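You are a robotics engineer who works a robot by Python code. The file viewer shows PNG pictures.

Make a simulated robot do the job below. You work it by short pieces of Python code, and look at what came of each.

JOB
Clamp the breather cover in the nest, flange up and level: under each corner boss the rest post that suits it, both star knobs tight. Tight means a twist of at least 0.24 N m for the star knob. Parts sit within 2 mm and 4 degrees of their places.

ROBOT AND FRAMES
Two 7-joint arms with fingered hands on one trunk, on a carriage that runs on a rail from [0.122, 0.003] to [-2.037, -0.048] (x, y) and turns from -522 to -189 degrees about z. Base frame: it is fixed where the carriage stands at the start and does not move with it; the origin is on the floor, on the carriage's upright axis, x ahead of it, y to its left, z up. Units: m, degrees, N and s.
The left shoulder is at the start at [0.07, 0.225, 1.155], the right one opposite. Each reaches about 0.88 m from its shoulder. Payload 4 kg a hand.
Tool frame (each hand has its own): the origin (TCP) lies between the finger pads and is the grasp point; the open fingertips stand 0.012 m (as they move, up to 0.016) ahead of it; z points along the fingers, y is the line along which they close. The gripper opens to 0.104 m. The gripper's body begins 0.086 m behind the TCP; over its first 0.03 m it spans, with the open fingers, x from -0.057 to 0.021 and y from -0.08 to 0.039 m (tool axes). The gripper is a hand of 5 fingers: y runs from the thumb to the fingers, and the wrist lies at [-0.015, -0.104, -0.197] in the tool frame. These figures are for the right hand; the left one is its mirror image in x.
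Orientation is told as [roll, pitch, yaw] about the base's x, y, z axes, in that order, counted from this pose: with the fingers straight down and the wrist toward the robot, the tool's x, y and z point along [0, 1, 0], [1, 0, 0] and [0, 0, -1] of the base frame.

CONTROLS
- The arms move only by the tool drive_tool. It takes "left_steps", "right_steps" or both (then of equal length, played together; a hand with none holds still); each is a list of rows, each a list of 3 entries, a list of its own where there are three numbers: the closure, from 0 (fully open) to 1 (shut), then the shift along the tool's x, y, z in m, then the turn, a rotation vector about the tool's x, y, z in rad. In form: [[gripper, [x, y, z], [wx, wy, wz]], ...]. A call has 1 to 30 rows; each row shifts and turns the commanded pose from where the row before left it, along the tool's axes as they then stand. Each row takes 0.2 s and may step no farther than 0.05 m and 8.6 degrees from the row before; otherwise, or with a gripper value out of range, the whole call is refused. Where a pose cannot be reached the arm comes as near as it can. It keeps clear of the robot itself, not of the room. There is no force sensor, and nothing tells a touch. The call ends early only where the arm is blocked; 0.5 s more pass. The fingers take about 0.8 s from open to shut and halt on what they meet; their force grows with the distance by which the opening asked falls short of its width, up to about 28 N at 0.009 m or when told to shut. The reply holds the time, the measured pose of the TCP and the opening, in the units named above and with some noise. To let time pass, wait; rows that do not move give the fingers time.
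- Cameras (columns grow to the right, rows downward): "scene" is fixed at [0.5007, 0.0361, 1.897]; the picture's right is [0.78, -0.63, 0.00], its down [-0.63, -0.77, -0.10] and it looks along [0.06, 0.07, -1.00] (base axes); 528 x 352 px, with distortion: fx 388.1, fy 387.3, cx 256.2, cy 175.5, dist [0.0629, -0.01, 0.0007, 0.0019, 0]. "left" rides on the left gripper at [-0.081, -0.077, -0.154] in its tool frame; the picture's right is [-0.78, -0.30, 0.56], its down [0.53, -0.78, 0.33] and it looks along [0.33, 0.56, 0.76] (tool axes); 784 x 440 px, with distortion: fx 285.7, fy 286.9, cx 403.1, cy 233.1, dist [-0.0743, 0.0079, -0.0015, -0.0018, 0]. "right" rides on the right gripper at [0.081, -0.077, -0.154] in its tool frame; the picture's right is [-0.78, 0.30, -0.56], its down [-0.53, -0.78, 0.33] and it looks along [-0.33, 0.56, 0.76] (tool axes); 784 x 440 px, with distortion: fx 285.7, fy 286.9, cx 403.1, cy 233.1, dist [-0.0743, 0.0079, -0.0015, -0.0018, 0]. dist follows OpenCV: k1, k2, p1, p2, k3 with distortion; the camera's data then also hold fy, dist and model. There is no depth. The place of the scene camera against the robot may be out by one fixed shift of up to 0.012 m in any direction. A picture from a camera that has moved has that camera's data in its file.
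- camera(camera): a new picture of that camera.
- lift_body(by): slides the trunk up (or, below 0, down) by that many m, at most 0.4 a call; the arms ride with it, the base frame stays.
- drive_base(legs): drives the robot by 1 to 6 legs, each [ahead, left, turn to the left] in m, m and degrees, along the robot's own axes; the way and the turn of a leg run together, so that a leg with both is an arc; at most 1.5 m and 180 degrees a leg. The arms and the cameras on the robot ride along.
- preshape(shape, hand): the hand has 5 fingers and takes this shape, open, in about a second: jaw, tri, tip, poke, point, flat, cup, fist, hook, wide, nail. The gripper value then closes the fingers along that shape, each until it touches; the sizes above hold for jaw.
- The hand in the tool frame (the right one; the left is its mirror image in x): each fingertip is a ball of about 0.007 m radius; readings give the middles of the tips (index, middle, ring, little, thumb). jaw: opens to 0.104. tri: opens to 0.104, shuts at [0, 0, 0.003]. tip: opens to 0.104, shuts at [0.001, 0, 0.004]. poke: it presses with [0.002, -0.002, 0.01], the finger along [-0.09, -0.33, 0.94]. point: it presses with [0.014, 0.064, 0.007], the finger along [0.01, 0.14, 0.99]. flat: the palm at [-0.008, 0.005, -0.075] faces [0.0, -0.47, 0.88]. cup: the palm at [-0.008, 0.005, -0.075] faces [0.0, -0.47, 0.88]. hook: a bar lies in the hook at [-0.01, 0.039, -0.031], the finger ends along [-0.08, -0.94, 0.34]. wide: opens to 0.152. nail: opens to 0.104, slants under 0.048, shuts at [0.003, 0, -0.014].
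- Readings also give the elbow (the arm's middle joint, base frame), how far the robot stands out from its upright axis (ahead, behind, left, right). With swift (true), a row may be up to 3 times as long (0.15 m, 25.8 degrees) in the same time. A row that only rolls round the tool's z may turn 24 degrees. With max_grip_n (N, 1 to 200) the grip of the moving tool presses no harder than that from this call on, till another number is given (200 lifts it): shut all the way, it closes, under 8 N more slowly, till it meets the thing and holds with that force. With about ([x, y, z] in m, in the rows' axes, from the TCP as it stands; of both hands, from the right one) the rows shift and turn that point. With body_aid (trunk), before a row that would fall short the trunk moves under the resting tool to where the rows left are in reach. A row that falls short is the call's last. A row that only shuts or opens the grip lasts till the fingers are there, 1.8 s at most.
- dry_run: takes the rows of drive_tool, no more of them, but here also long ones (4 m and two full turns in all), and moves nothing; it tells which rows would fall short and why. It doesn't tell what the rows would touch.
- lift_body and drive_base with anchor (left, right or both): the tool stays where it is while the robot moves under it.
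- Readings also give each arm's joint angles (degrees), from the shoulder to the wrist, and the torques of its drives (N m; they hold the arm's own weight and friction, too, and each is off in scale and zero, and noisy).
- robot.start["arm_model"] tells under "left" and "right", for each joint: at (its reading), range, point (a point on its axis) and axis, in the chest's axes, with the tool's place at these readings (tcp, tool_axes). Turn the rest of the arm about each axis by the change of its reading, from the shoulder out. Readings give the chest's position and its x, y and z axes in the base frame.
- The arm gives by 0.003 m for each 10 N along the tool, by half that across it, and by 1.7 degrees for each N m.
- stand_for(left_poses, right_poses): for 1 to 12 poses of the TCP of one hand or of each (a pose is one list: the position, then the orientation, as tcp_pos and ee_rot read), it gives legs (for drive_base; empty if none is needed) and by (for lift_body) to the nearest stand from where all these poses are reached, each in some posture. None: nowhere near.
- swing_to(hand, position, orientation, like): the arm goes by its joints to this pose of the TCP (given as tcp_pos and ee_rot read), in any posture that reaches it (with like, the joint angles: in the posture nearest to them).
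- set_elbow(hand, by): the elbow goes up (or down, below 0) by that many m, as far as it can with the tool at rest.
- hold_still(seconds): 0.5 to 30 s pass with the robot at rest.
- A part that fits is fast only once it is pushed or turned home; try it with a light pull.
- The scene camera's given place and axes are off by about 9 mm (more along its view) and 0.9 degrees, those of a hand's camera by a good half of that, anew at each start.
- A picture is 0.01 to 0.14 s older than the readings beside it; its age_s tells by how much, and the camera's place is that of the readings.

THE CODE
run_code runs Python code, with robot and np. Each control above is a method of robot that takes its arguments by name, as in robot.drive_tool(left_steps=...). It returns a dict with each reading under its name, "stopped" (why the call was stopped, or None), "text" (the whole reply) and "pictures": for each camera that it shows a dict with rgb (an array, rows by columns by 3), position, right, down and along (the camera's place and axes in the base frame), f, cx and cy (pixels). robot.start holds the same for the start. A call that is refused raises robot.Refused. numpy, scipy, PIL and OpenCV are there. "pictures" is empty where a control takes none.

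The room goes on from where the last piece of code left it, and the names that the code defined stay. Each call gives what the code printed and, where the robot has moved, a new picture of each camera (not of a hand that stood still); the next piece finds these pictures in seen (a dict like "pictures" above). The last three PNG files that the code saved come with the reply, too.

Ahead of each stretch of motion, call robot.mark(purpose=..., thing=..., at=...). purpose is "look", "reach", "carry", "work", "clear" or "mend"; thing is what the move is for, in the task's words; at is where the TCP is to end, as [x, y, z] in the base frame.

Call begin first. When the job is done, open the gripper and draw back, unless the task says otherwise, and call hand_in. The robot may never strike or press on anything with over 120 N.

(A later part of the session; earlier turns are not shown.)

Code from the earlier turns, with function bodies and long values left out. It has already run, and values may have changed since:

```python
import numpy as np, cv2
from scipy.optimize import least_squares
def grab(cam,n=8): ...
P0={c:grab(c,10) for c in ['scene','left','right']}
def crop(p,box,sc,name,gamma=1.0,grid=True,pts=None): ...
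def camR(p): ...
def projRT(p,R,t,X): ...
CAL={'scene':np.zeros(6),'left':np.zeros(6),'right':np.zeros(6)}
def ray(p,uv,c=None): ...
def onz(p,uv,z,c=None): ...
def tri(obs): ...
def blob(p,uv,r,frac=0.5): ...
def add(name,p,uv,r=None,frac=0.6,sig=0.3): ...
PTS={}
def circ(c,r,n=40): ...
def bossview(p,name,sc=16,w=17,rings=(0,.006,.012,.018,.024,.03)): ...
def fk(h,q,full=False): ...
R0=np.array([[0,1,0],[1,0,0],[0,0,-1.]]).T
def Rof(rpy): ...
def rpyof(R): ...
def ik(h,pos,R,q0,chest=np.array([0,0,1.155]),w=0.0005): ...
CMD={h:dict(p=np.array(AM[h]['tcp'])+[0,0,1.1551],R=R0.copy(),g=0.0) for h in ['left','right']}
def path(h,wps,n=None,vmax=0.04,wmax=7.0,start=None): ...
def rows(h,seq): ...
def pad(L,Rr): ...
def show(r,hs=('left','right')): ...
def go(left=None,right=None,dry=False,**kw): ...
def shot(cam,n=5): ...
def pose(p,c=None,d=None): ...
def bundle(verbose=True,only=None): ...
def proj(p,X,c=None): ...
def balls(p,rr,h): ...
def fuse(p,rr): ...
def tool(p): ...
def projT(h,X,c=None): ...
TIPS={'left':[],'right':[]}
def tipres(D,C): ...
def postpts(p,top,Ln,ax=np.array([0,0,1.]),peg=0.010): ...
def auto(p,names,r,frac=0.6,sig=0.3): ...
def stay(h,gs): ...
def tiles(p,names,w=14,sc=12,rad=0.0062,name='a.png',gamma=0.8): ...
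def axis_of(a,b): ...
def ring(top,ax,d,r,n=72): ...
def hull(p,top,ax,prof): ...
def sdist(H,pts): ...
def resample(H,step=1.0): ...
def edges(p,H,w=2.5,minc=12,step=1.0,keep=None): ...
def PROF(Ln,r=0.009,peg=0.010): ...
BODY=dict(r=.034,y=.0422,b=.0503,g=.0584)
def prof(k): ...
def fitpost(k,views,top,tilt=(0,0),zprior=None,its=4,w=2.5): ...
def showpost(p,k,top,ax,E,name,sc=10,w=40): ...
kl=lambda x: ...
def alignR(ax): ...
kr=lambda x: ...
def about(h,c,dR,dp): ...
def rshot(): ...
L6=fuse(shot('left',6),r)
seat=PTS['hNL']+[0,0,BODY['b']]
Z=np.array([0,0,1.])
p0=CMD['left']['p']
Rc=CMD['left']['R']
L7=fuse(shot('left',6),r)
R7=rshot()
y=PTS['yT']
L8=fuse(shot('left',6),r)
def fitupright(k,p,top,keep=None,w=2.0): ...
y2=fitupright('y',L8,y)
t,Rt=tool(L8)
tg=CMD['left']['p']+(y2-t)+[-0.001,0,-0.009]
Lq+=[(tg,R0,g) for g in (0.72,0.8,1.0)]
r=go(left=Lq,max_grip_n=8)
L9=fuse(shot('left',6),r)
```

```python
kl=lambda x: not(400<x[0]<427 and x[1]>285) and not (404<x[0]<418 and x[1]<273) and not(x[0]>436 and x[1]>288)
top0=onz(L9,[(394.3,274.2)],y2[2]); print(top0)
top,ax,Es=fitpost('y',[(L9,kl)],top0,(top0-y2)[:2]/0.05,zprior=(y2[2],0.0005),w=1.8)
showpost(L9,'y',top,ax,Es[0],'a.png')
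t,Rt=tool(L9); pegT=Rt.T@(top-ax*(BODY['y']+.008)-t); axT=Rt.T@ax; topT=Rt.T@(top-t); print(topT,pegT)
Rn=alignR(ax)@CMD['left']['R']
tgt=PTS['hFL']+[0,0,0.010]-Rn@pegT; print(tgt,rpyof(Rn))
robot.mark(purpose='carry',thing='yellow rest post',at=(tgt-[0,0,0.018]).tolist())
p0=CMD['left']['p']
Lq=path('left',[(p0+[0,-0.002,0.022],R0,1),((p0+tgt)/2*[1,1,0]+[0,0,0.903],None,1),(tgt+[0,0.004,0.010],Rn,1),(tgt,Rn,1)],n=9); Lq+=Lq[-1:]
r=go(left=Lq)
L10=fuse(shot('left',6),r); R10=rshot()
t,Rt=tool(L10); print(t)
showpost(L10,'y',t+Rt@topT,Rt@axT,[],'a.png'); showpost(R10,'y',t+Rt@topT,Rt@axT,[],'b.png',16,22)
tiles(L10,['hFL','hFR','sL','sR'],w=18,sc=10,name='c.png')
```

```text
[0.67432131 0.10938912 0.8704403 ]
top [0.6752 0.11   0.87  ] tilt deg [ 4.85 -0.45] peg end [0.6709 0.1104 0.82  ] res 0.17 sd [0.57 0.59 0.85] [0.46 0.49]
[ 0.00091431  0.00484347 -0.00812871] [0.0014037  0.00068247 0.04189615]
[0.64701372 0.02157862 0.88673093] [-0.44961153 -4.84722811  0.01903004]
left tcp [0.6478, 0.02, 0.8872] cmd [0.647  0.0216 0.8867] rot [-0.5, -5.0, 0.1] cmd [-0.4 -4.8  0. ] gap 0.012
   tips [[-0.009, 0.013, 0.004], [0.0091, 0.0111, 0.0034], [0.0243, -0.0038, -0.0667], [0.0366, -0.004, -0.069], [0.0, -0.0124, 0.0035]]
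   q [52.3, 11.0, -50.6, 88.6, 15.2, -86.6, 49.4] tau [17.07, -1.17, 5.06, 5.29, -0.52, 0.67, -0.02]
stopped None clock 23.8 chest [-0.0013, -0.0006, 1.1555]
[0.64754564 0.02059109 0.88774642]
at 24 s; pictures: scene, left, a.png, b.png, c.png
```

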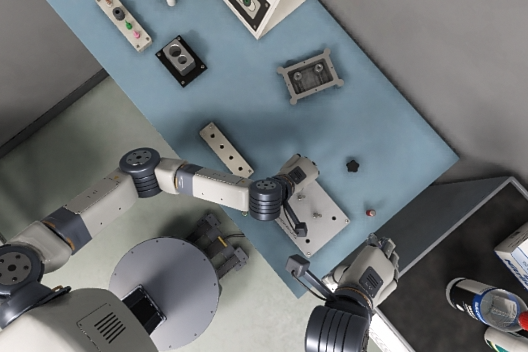

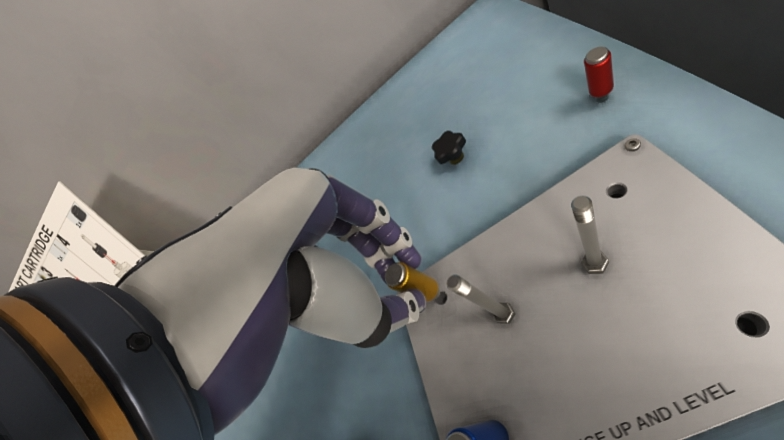

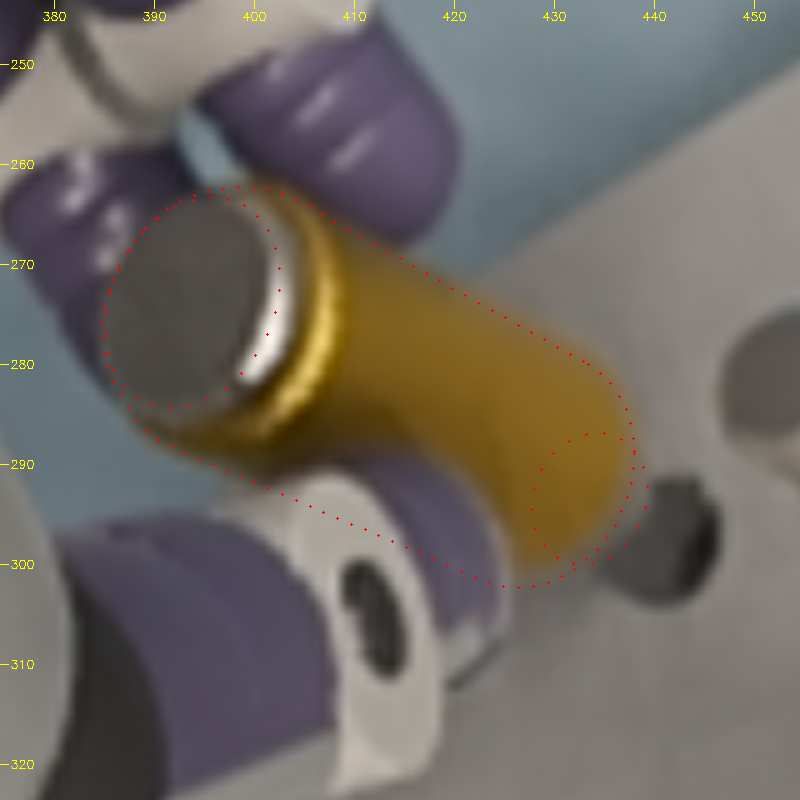

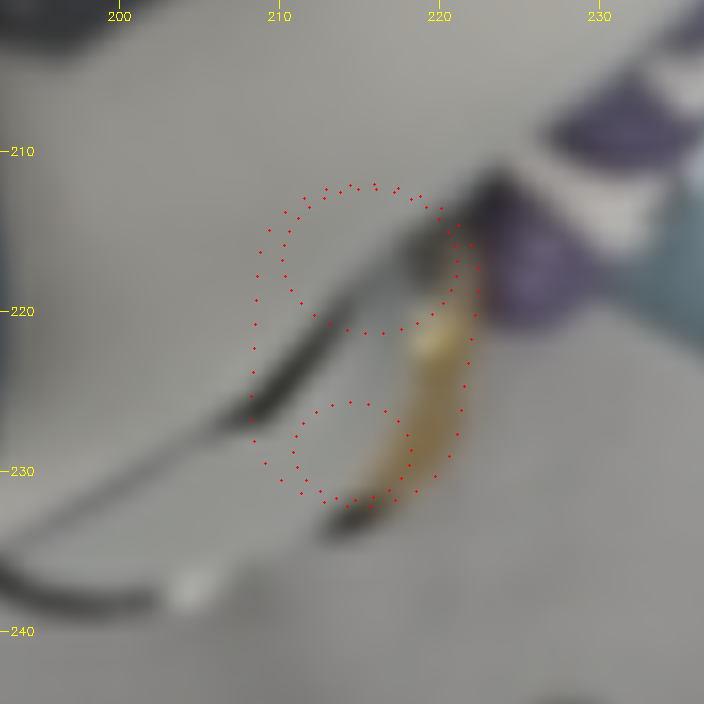

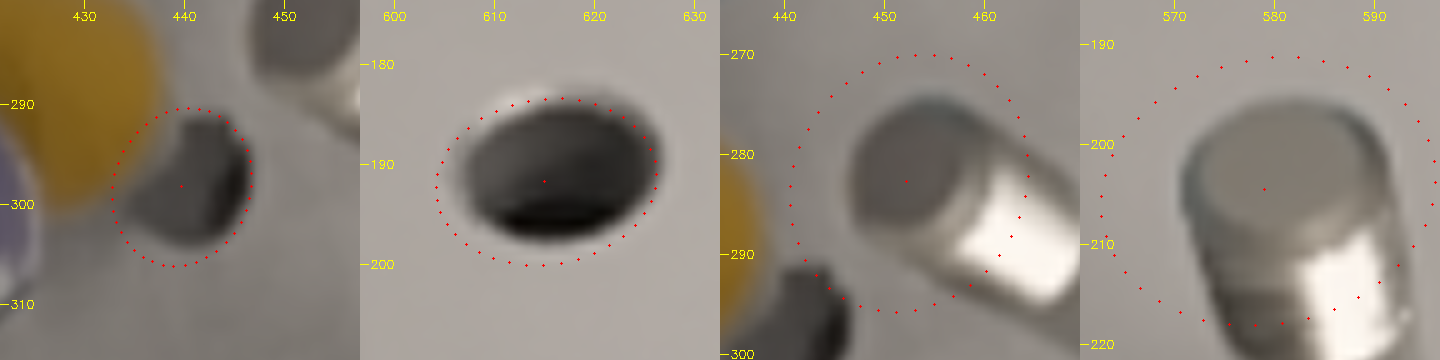

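```python
for n,u in dict(hFL=(440.2,297.3),hFR=(616.3,190.3)).items(): add(n,L10,u,sig=.3)
for n,u in dict(sL=(452.3,281.2),sR=(581,202.3)).items(): add(n,L10,u,sig=.4)
auto(L10,['hNR'],24,0.7,0.6)
bundle(only=['hFL','hNL','hFR','hNR','sL','sR'])
t,Rt=tool(L10); print(t)
kl=lambda x: not(396<x[0]<427 and x[1]>285) and not (404<x[0]<418 and x[1]<273) and not(x[0]>432 and x[1]>293)
top,ax,Es=fitpost('y',[(L10,kl)],t+Rt@topT,(Rt@axT)[:2],zprior=((t+Rt@topT)[2],0.0005),w=1.8)
showpost(L10,'y',top,ax,Es[0],'a.png'); R10['d']=P0['right']['d'].copy(); showpost(R10,'y',top,ax,[],'b.png',16,22)
peg=top-ax*(BODY['y']+.008); print(PTS['hFL']-peg)
```

```text
hNR [749.3 324.7] [ 2.9 -0.6]
hFL [0.6514 0.0225 0.8351] [[0.1, -0.0], [-0.1, -0.2], [0.1, -0.1], [0.0, -0.0], [0.1, -0.1], [0.0, 0.0], [-0.0, 0.0], [-0.0, 0.1]]
hNL [0.5557 0.0201 0.8351] [[0.1, 0.0], [-0.1, -0.0], [0.1, -0.1], [-0.1, 0.0]]
hFR [ 0.6547 -0.1188  0.8352] [[0.0, 0.1], [0.1, -0.0], [-0.1, 0.5], [0.0, 0.1], [0.0, -0.1], [0.0, -0.2], [-0.0, 0.1], [-0.0, 0.0]]
hNR [ 0.5591 -0.1212  0.8352] [[-0.1, 0.1], [0.1, 0.1], [0.0, 0.1], [-0.0, -0.1], [-0.1, 0.0], [0.2, -0.0], [-0.3, -0.2]]
sL [ 0.6186 -0.0169  0.9124] [[-0.4, -0.3], [-0.0, -0.3], [-0.0, 0.2], [-0.3, -0.2], [0.2, 0.1]]
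sR [ 0.6201 -0.0807  0.9122] [[-0.1, 0.2], [0.1, -0.0], [0.1, 0.2], [0.2, -0.2], [-0.1, 0.1]]
cost 26.8 {'scene': ([-0.9, 6.3, -9.8], [-0.21, 0.34, -0.24]), 'left': ([0.1, 3.2, 5.5], [-0.06, -0.18, 0.03]), 'right': ([0.1, -1.8, -5.2], [-0.52, -0.01, -0.04])}
[('l', [-0.5, -0.2, -0.2], [-0.01, 0.03, -0.01]), ('l', [0.0, 0.6, -0.4], [0.02, 0.0, 0.02]), ('l', [0.1, -0.2, 0.2], [-0.01, -0.01, -0.02]), ('l', [0.0, 0.4, 0.2], [0.01, -0.01, 0.03])]
[0.64754936 0.02125427 0.88732493]
top [0.6522 0.0234 0.8952] tilt deg [-1.58  1.42] peg end [0.6536 0.0222 0.845 ] res 0.15 sd [0.79 0.72 1.  ] [0.5  0.57]
[-0.00223105  0.00027968 -0.0099197 ]
at 24 s; pictures: a.png, b.png
```

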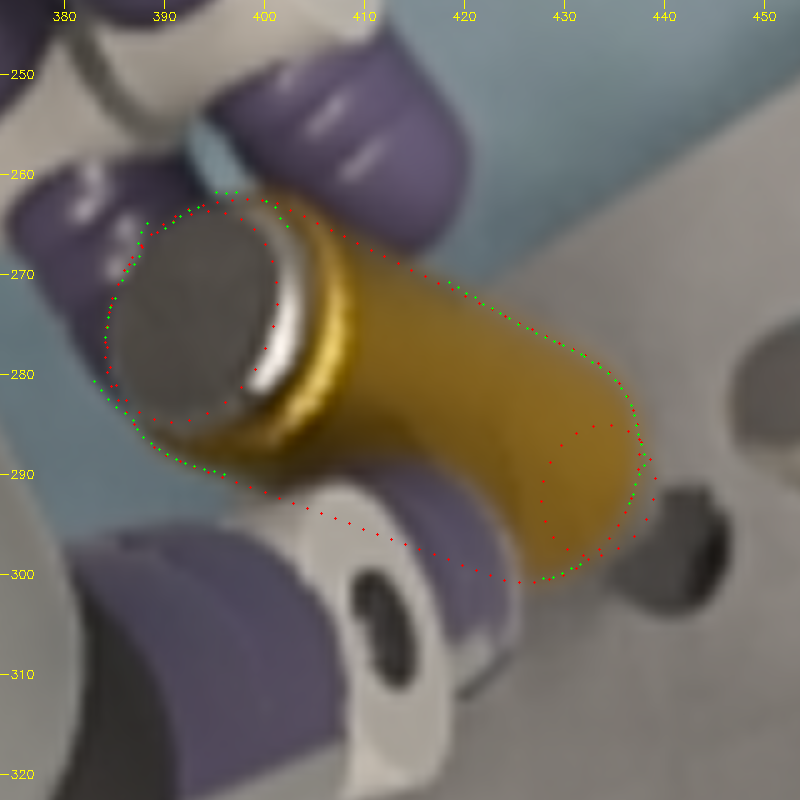

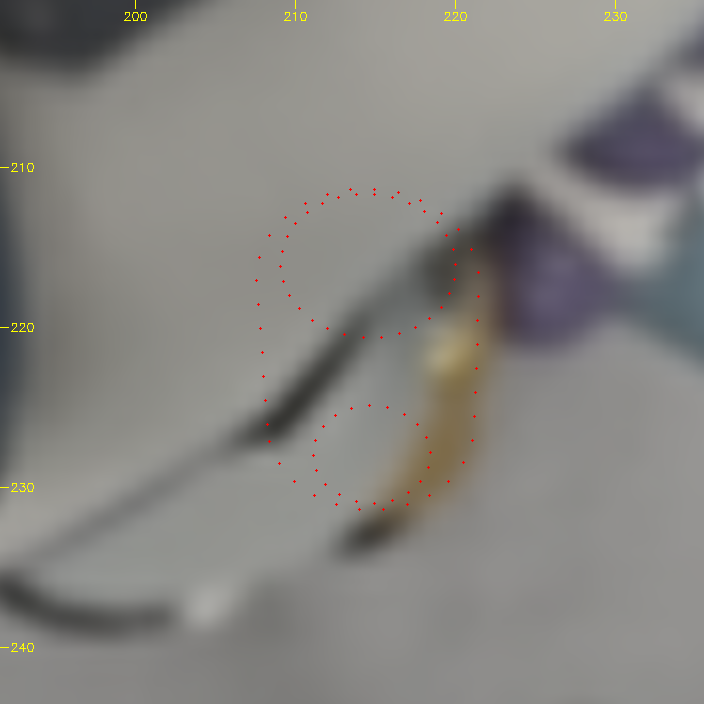

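```python
print([ (blob(R10,proj(R10,PTS[n])[0],7,.6)-blob(P0['right'],proj(R10,PTS[n])[0],7,.6)).round(2) for n in ['hFR','hNR']])
kr=lambda x: x[0]>217 and 223<x[1]<232
kl2=lambda x: kl(x) and not (x[0]<388)
top,ax,Es=fitpost('y',[(L10,kl2),(R10,kr)],top,ax[:2],zprior=((t+Rt@topT)[2],0.001),w=1.8)
showpost(L10,'y',top,ax,Es[0],'a.png'); showpost(R10,'y',top,ax,Es[1],'b.png',16,22)
peg=top-ax*(BODY['y']+.008); print(PTS['hFL']-peg)
```

```text
[array([0.05, 0.01]), array([0.01, 0.01])]
top [0.6502 0.0214 0.8977] tilt deg [-2.68 -0.27] peg end [0.6525 0.0216 0.8475] res 0.19 sd [0.89 0.84 1.09] [0.59 0.73]
[-0.0011591   0.00087241 -0.01242522]
at 24 s; pictures: a.png, b.png
```

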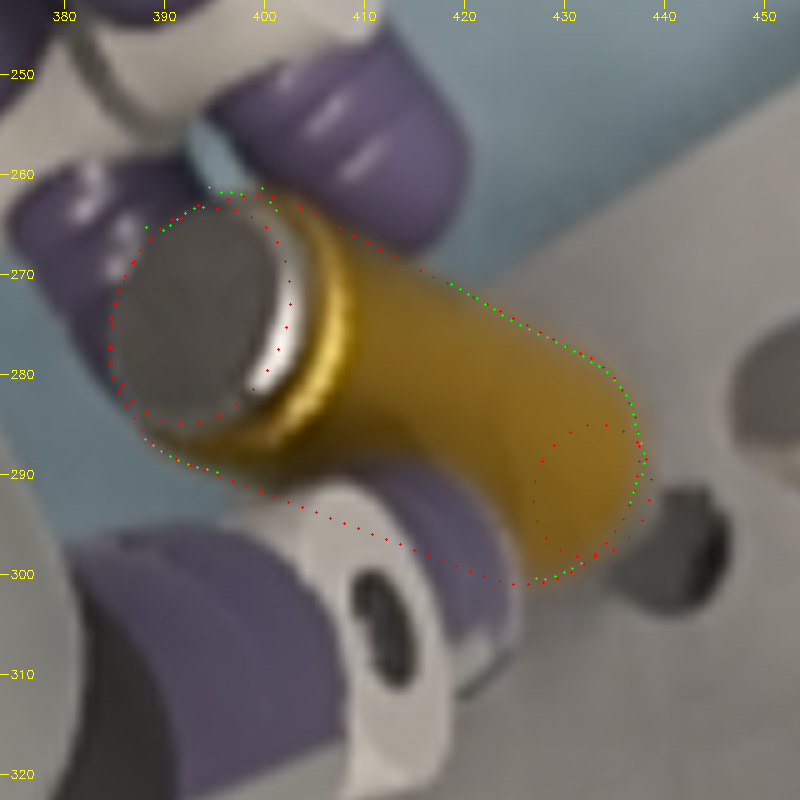

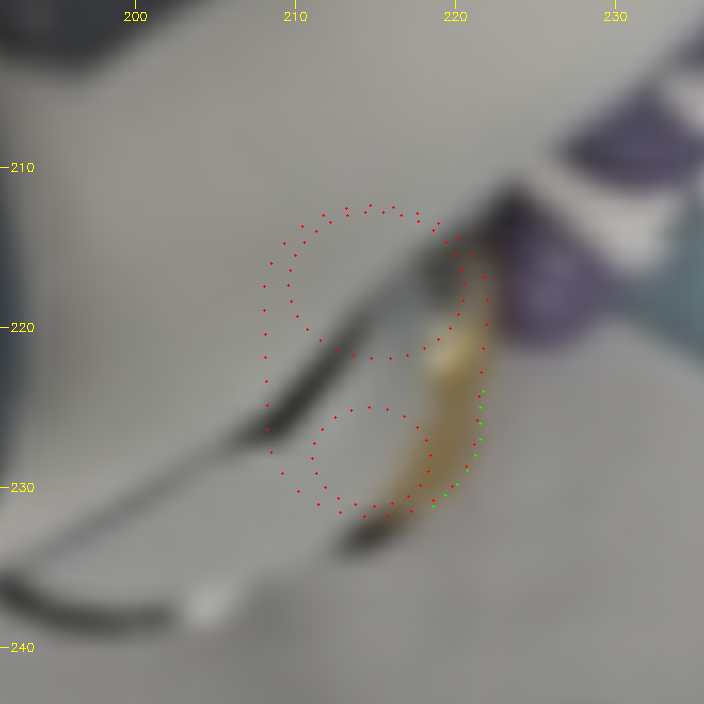

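```python
p1,R1_=about('left',peg,alignR(axis_of(-0.033,0.005)),np.r_[-0.0016,0.0006,-0.003])
Lq=[(p1+[0,0,-d],R1_,1) for d in (0,.004,.007,.010,.013,.0155,.0165)]
r=go(left=Lq)
L11=fuse(shot('left',6),r); print(tool(L11)[0])
seat=PTS['hFL']+[0,0,BODY['y']]
showpost(L11,'y',seat,Z,[],'a.png'); tiles(L11,['hFL','hFR','sL','sR'],w=18,sc=10,name='c.png')
```

```text
left tcp [0.6466, 0.0213, 0.8686] cmd [0.6467 0.022  0.8674] rot [-0.3, -3.2, 0.1] cmd [-0.2 -3.  -0. ] gap 0.0114
   tips [[-0.009, 0.013, 0.004], [0.008, 0.0109, 0.0041], [0.0243, -0.0038, -0.0667], [0.0366, -0.004, -0.069], [0.0006, -0.0144, 0.0036]]
   q [51.2, 10.6, -50.8, 86.7, 15.4, -85.5, 49.0] tau [16.61, -3.03, 5.21, 5.7, -0.34, 0.56, -0.01]
stopped None clock 25.7 chest [-0.0011, -0.0005, 1.1555]
[0.64722725 0.02123939 0.86844399]
at 26 s; pictures: scene, left, a.png, c.png
```

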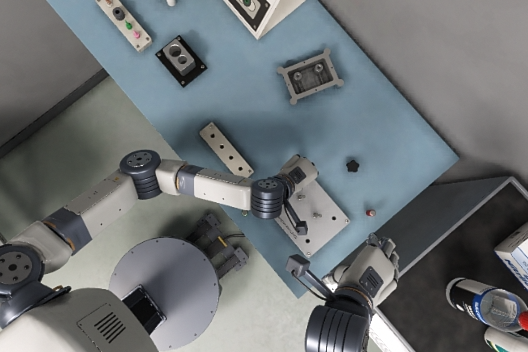

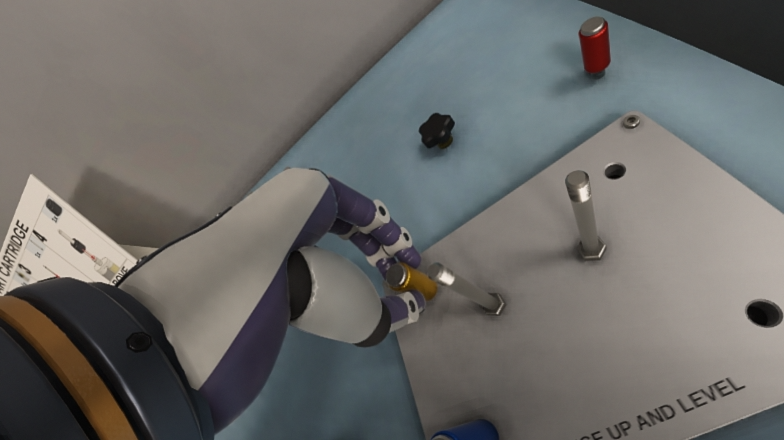

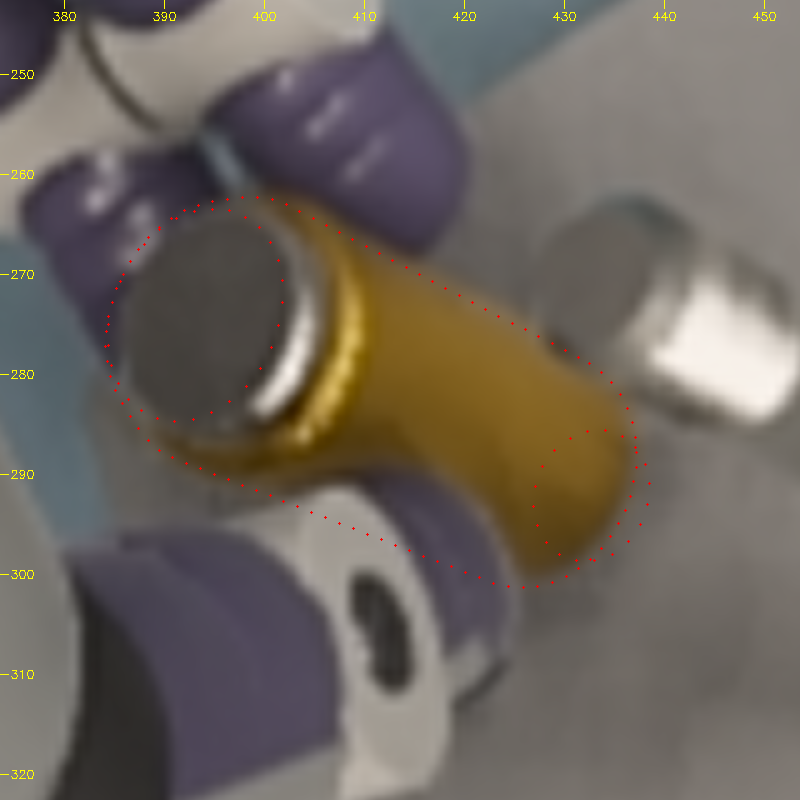

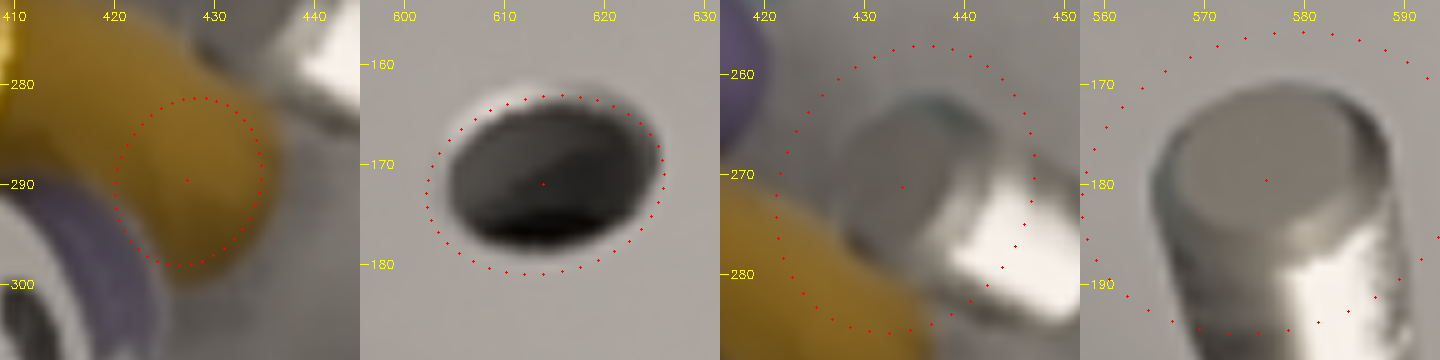

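```python
robot.mark(purpose='clear',thing='yellow rest post',at=[0.68,0.25,0.98])
p0=CMD['left']['p']; Rc=CMD['left']['R']
Lq=stay('left',[0.8,0.62])+path('left',[(p0+[0,0.002,0.03],Rc,0.55),((0.655,0.08,0.955),R0,0.5),((0.68,0.25,0.98),Rof([0,0,25]),0.4)],n=11,start=dict(p=p0,R=Rc,g=0.62))
r=go(left=Lq)
R12=rshot()
showpost(R12,'y',seat,Z,[],'a.png',16,22)
```

```text
left tcp [0.68, 0.2503, 0.9802] cmd [0.68 0.25 0.98] rot [-0.2, 0.1, 25.0] cmd [ 0.  0. 25.] gap 0.0622
   tips [[-0.0083, 0.0383, 0.0044], [0.0075, 0.0369, 0.0038], [0.0255, -0.0069, -0.0547], [0.0359, -0.008, -0.0624], [-0.0002, -0.0393, 0.0028]]
   q [60.2, 27.0, -36.0, 86.1, 23.2, -100.4, 48.5] tau [18.09, 1.66, 4.49, 4.99, -0.57, 0.6, -0.13]
stopped None clock 29.7 chest [-0.0019, -0.0006, 1.1537]
at 30 s; pictures: scene, left, a.png
```

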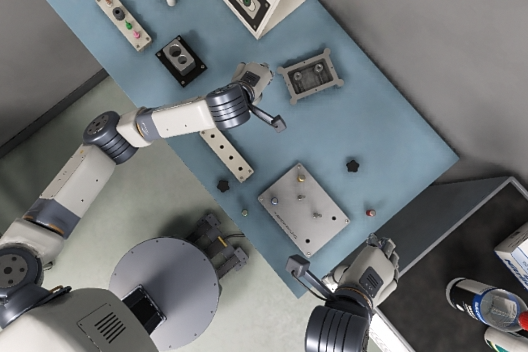

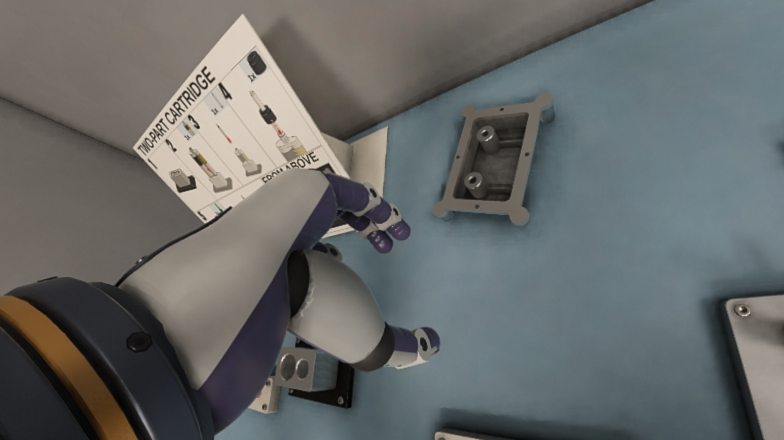

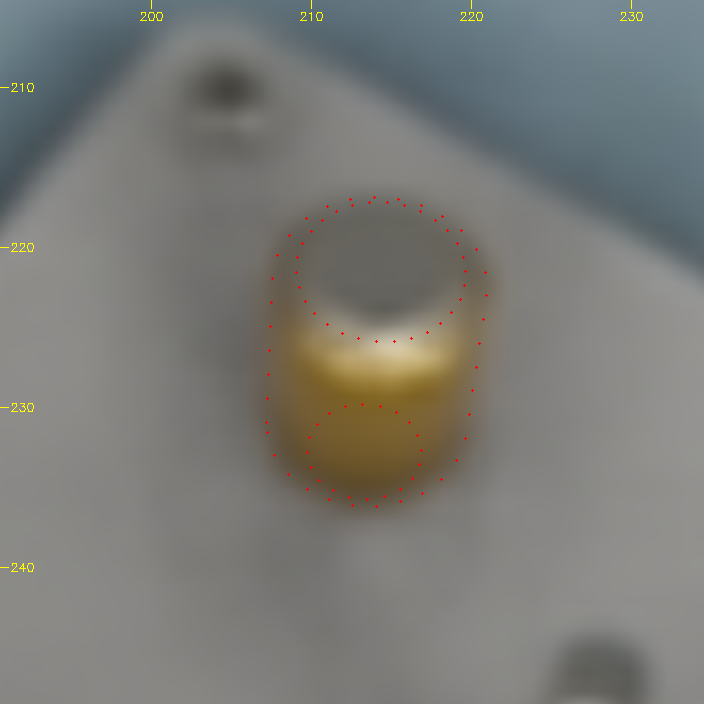

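```python
L12=fuse(shot('left',6),r)
y=PTS['rT']; print(y)
robot.mark(purpose='reach',thing='red rest post',at=[y[0],y[1],y[2]-0.009])
r=robot.preshape(shape='tri',hand='right'); CMD['right']['g']=0.0
Rq=path('right',[((0.70,-0.168,0.99),R0,0.45),((y[0]-0.002,y[1],0.895),R0,0.66)],n=11); Rq+=Rq[-1:]
r=go(right=Rq)
Q1=fuse(shot('right',6),r); print(tool(Q1)[0])
crop(Q1,(320,215,470,355),7,'a.png',0.8,pts=np.vstack([resample(hull(Q1,y,Z,prof('r')),1.5)[0],balls(Q1,r,'right')]))
```

```text
[ 0.73955277 -0.16781278  0.86416233]
right tcp [0.7375, -0.1679, 0.8958] cmd [ 0.7376 -0.1678  0.895 ] rot [0.1, 0.0, 0.1] cmd [0. 0. 0.] gap 0.0335
   tips [[0.0087, 0.024, 0.0042], [-0.0086, 0.0238, 0.0047], [-0.0243, -0.0072, -0.0561], [-0.0362, -0.0073, -0.0628], [0.0005, -0.0242, 0.0025]]
   q [69.1, 25.7, -62.4, 68.7, 43.2, -69.4, 38.8] tau [15.18, -0.55, 5.16, 3.54, -0.6, 0.24, -0.11]
stopped None clock 33.5 chest [-0.0018, -0.0006, 1.1536]
[ 0.73776473 -0.167898    0.89603126]
at 34 s; pictures: scene, right, a.png
```

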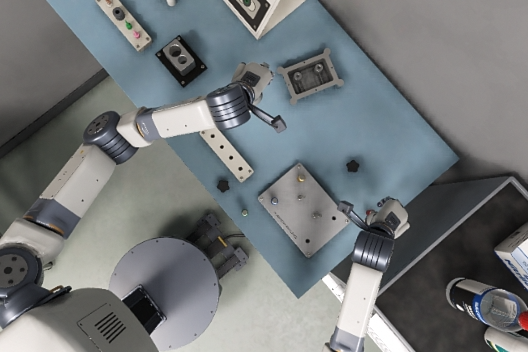

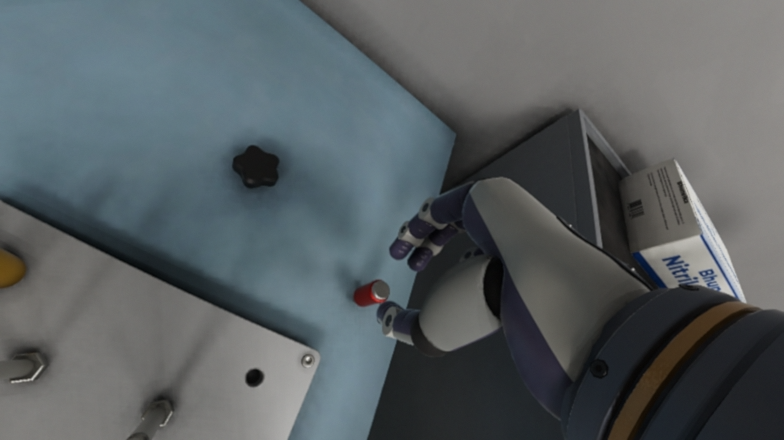

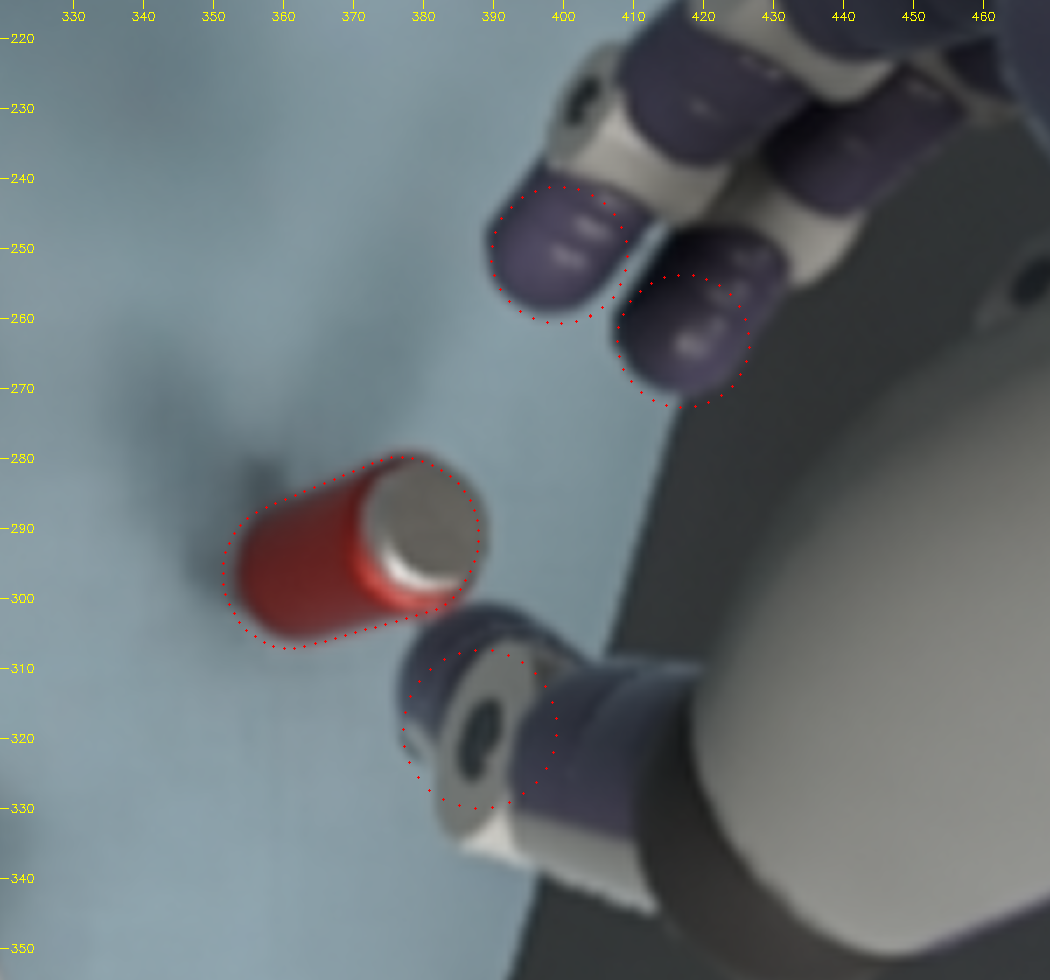

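```python
add('rT',Q1,(380.3,289),sig=.4)
auto(Q1,['hFR'],15,0.75,0.4)
ft=r['right_fingertips']
TIPS['right']+=[(ft[0],(397.9,249.7)),(ft[1],(416.2,261.8))]
auto(L12,['cA','cB','cC','cD'],4.5)
bundle(only=['hFL','hNL','hFR','hNR','rT','cA','cB','cC','cD'])
print((tipres(None,CAL)*.8).round(1))
y=PTS['rT']; y2=fitupright('r',Q1,y,keep=lambda x: not(x[0]>380 and x[1]>298)); t,Rt=tool(Q1); print(y2,t)
tiles(Q1,['hFR','k1','rT'],w=28,sc=8,name='a.png',gamma=0.6)
```

```text
hFR [252.2 378.1] [ 1.7 -0.9]
cA [457.6 157. ] [-0.1 -0.3]
cB [501.2 109.5] [ 0.1 -0.5]
cC [526.4 154.3] [ 0.2 -0.4]
cD [476.5 206.4] [ 0.1 -0.2]
hFL [0.6509 0.0218 0.8359] [[0.1, -0.1], [-0.1, -0.2], [0.0, -0.1], [0.0, -0.0], [0.1, -0.1], [0.0, 0.0], [-0.0, 0.0], [-0.0, 0.1]]
hNL [0.5552 0.0195 0.8359] [[0.1, 0.0], [-0.1, -0.0], [0.1, -0.0], [-0.1, -0.0]]
hFR [ 0.6542 -0.1196  0.8359] [[-0.0, 0.0], [0.0, -0.1], [-0.1, 0.5], [0.1, 0.0], [0.0, -0.1], [0.1, -0.2], [0.0, 0.1], [-0.0, -0.0], [-0.2, -0.1]]
hNR [ 0.5585 -0.122   0.8359] [[-0.2, 0.1], [0.0, 0.0], [0.1, 0.1], [-0.1, -0.1], [-0.1, 0.0], [0.2, -0.0], [-0.3, -0.2]]
cA [0.8666 0.2681 0.8509] [[0.2, -0.1], [-0.2, -0.1], [0.5, -0.1], [-0.1, 0.0], [-0.1, 0.0], [0.1, 0.0]]
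cB [0.9168 0.2084 0.8509] [[0.1, -0.1], [0.1, -0.1], [0.1, 0.1], [0.1, -0.0], [-0.1, 0.0], [-0.0, 0.1]]
cC [0.842  0.1867 0.8509] [[0.2, -0.0], [-0.0, 0.0], [0.2, 0.1], [0.0, -0.1], [-0.1, -0.0], [-0.1, 0.1]]
cD [0.792  0.2462 0.8509] [[0.1, 0.2], [-0.0, 0.1], [0.1, 0.1], [-0.1, -0.0], [-0.0, -0.1], [-0.0, -0.0]]
rT [ 0.7398 -0.1688  0.8644] [[-0.0, -0.2], [0.3, 0.1], [-0.3, 0.2], [0.1, 0.1]]
cost 29.5 {'scene': ([-1.9, 7.2, -11.7], [-0.19, 0.39, -0.21]), 'left': ([0.3, 3.1, 4.2], [-0.03, -0.2, 0.03]), 'right': ([0.6, -1.4, -7.2], [-0.55, 0.11, -0.01])}
[('r', [-0.1, 0.1, 0.0], [0.01, 0.0, -0.01]), ('l', [0.2, -0.2, 0.2], [-0.01, -0.02, -0.01]), ('l', [0.1, 0.5, 0.2], [0.01, -0.02, 0.03]), ('l', [-0.1, 0.1, -0.1], [0.01, 0.02, 0.01])]
[-0.3 -0.   0.5  0.4  0.5  0.3  0.1 -0.2 -0.5  0.1 -0.5  0.   0.7 -0.
 -0.1  0.1]
[ 0.73996064 -0.16972298  0.86444553] [ 0.73762321 -0.16775562  0.89601887]
at 34 s; pictures: a.png
```

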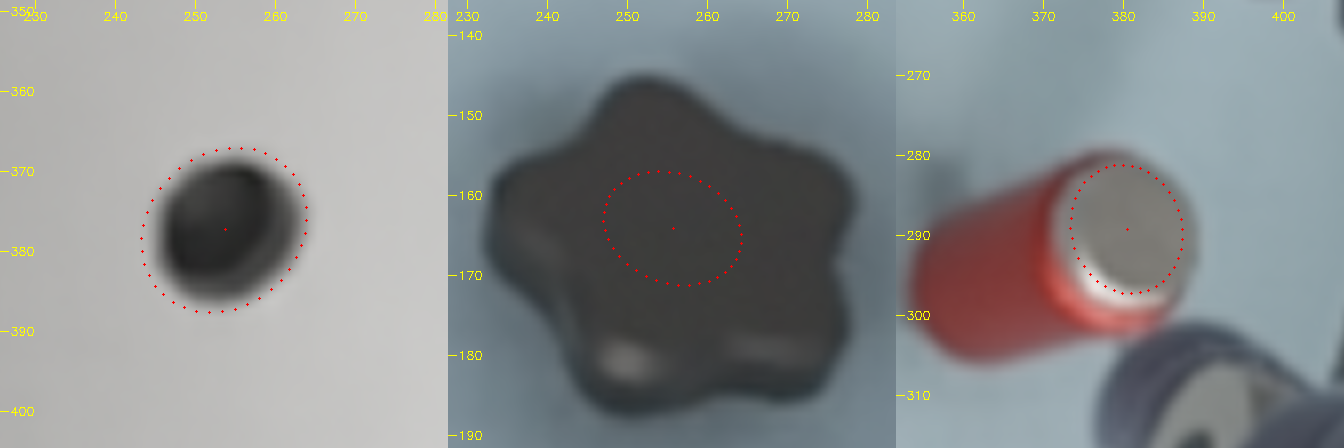

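```python
y2=(y2+y)/2
tg=CMD['right']['p']+(y2-t)+[-0.003,0,-0.008]; print(tg)
robot.mark(purpose='reach',thing='red rest post',at=tg.tolist())
Rq=path('right',[(tg,R0,0.68)],n=4); Rq+=[(tg,R0,g) for g in (0.72,0.8,1.0)]
r=go(right=Rq,max_grip_n=8)
Q2=fuse(shot('right',6),r); print(tool(Q2)[0])
crop(Q2,(340,225,460,335),9,'a.png',0.7,pts=np.vstack([resample(hull(Q2,y2,Z,prof('r')),1.5)[0]]))
```

```text
[ 0.73680477 -0.16929453  0.85542667]
right tcp [0.7382, -0.1695, 0.8549] cmd [ 0.7368 -0.1693  0.8554] rot [0.1, 0.0, 0.1] cmd [0. 0. 0.] gap 0.0104
   tips [[0.0094, 0.0093, 0.0034], [-0.0091, 0.0122, 0.0036], [-0.0243, -0.0072, -0.0561], [-0.0362, -0.0073, -0.0628], [0.0001, -0.0141, 0.0026]]
   q [65.7, 25.1, -62.9, 66.7, 41.1, -65.3, 39.1] tau [14.95, -0.88, 5.88, 3.72, -0.67, 0.29, -0.17]
stopped None clock 36.6 chest [-0.0017, -0.0006, 1.1535]
[ 0.73760727 -0.17007215  0.85454275]
at 37 s; pictures: scene, right, a.png
```

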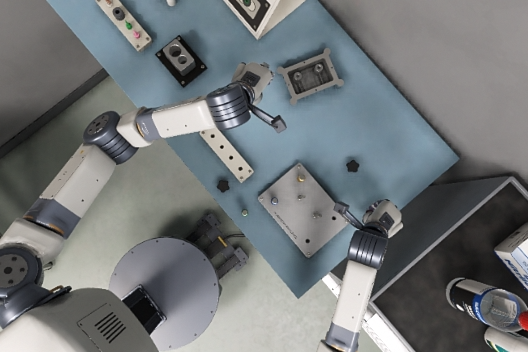

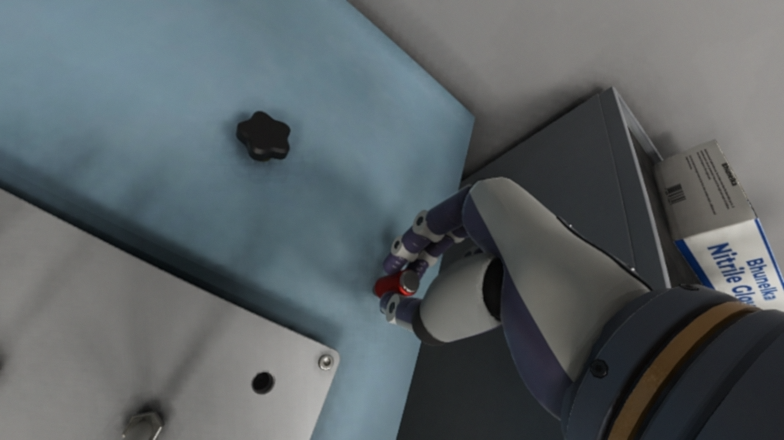

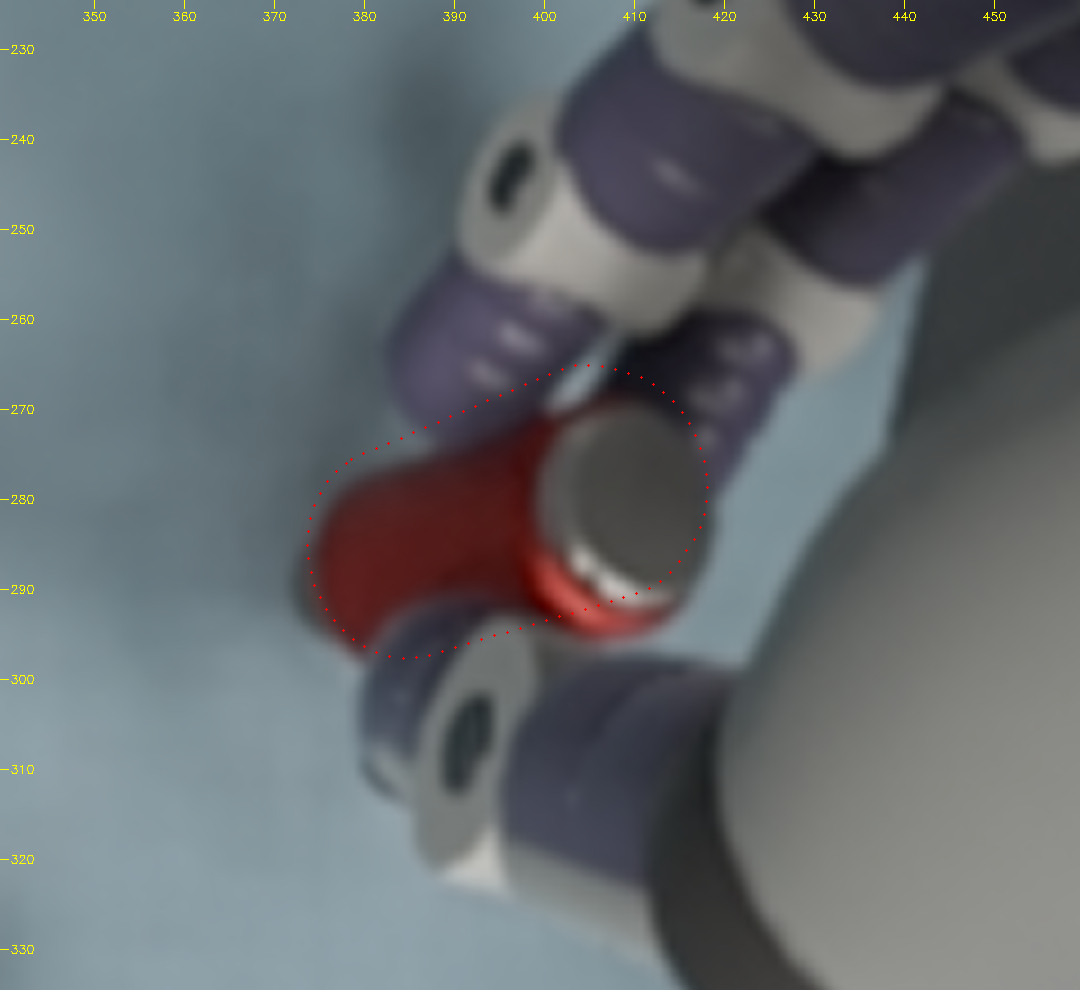

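```python
kq=lambda x: not(380<x[0]<402 and x[1]>288) and not (388<x[0]<420 and x[1]<277) and not(x[0]<376 and x[1]>285)
top0=onz(Q2,[(410.3,279.8)],y2[2]); print(top0)
top,ax,Es=fitpost('r',[(Q2,kq)],top0,(0,0),zprior=(y2[2],0.0005),w=1.8)
showpost(Q2,'r',top,ax,Es[0],'c.png')
t,Rt=tool(Q2); pegT=Rt.T@(top-ax*(BODY['r']+.008)-t); axT=Rt.T@ax; topT=Rt.T@(top-t); print(topT,pegT)
Rn=alignR(ax)@CMD['right']['R']
tgt=PTS['hNR']+[0,0,0.010]-Rn@pegT; print(tgt,rpyof(Rn))
assert np.degrees(np.arccos(ax[2]))<6
robot.mark(purpose='carry',thing='red rest post',at=(tgt-[0,0,0.018]).tolist())
p0=CMD['right']['p']
Rq=path('right',[(p0+[-0.003,0,0.024],R0,1),((0.65,-0.155,0.90),None,1),(tgt+[0.008,-0.005,0.012],Rn,1),(tgt,Rn,1)],n=11); Rq+=Rq[-1:]
r=go(right=Rq)
Q3=fuse(shot('right',6),r)
t,Rt=tool(Q3); print(t)
showpost(Q3,'r',t+Rt@topT,Rt@axT,[],'a.png')
tiles(Q3,['hNR','hFR','sL','sR'],w=18,sc=10,name='b.png')
```

```text
[ 0.73821091 -0.17048765  0.86444553]
top [ 0.7381 -0.1712  0.8643] tilt deg [-0.62 -1.76] peg end [ 0.7386 -0.1699  0.8224] res 0.14 sd [0.56 0.48 0.68] [0.86 0.52]
[-0.0011527   0.00053681 -0.00978321] [0.00018802 0.00094479 0.0321934 ]
[ 0.55787524 -0.12117173  0.87813432] [-1.75854538  0.62203573 -0.00954673]
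right tcp [0.5584, -0.1207, 0.8785] cmd [ 0.5579 -0.1212  0.8781] rot [-1.9, 0.7, -0.2] cmd [-1.8  0.6 -0. ] gap 0.0089
   tips [[0.0094, 0.0093, 0.0034], [-0.0091, 0.0122, 0.0036], [-0.0244, -0.0057, -0.0653], [-0.0371, -0.0046, -0.0708], [0.001, -0.0141, 0.0031]]
   q [58.3, 36.1, -65.4, 111.3, 33.9, -88.8, 63.1] tau [11.24, -1.02, 5.53, 2.52, -0.89, -0.06, -0.15]
stopped None clock 39.2 chest [-0.0004, -0.0004, 1.1566]
[ 0.55893985 -0.12033327  0.87772623]
at 39 s; pictures: scene, right, c.png, a.png, b.png
```

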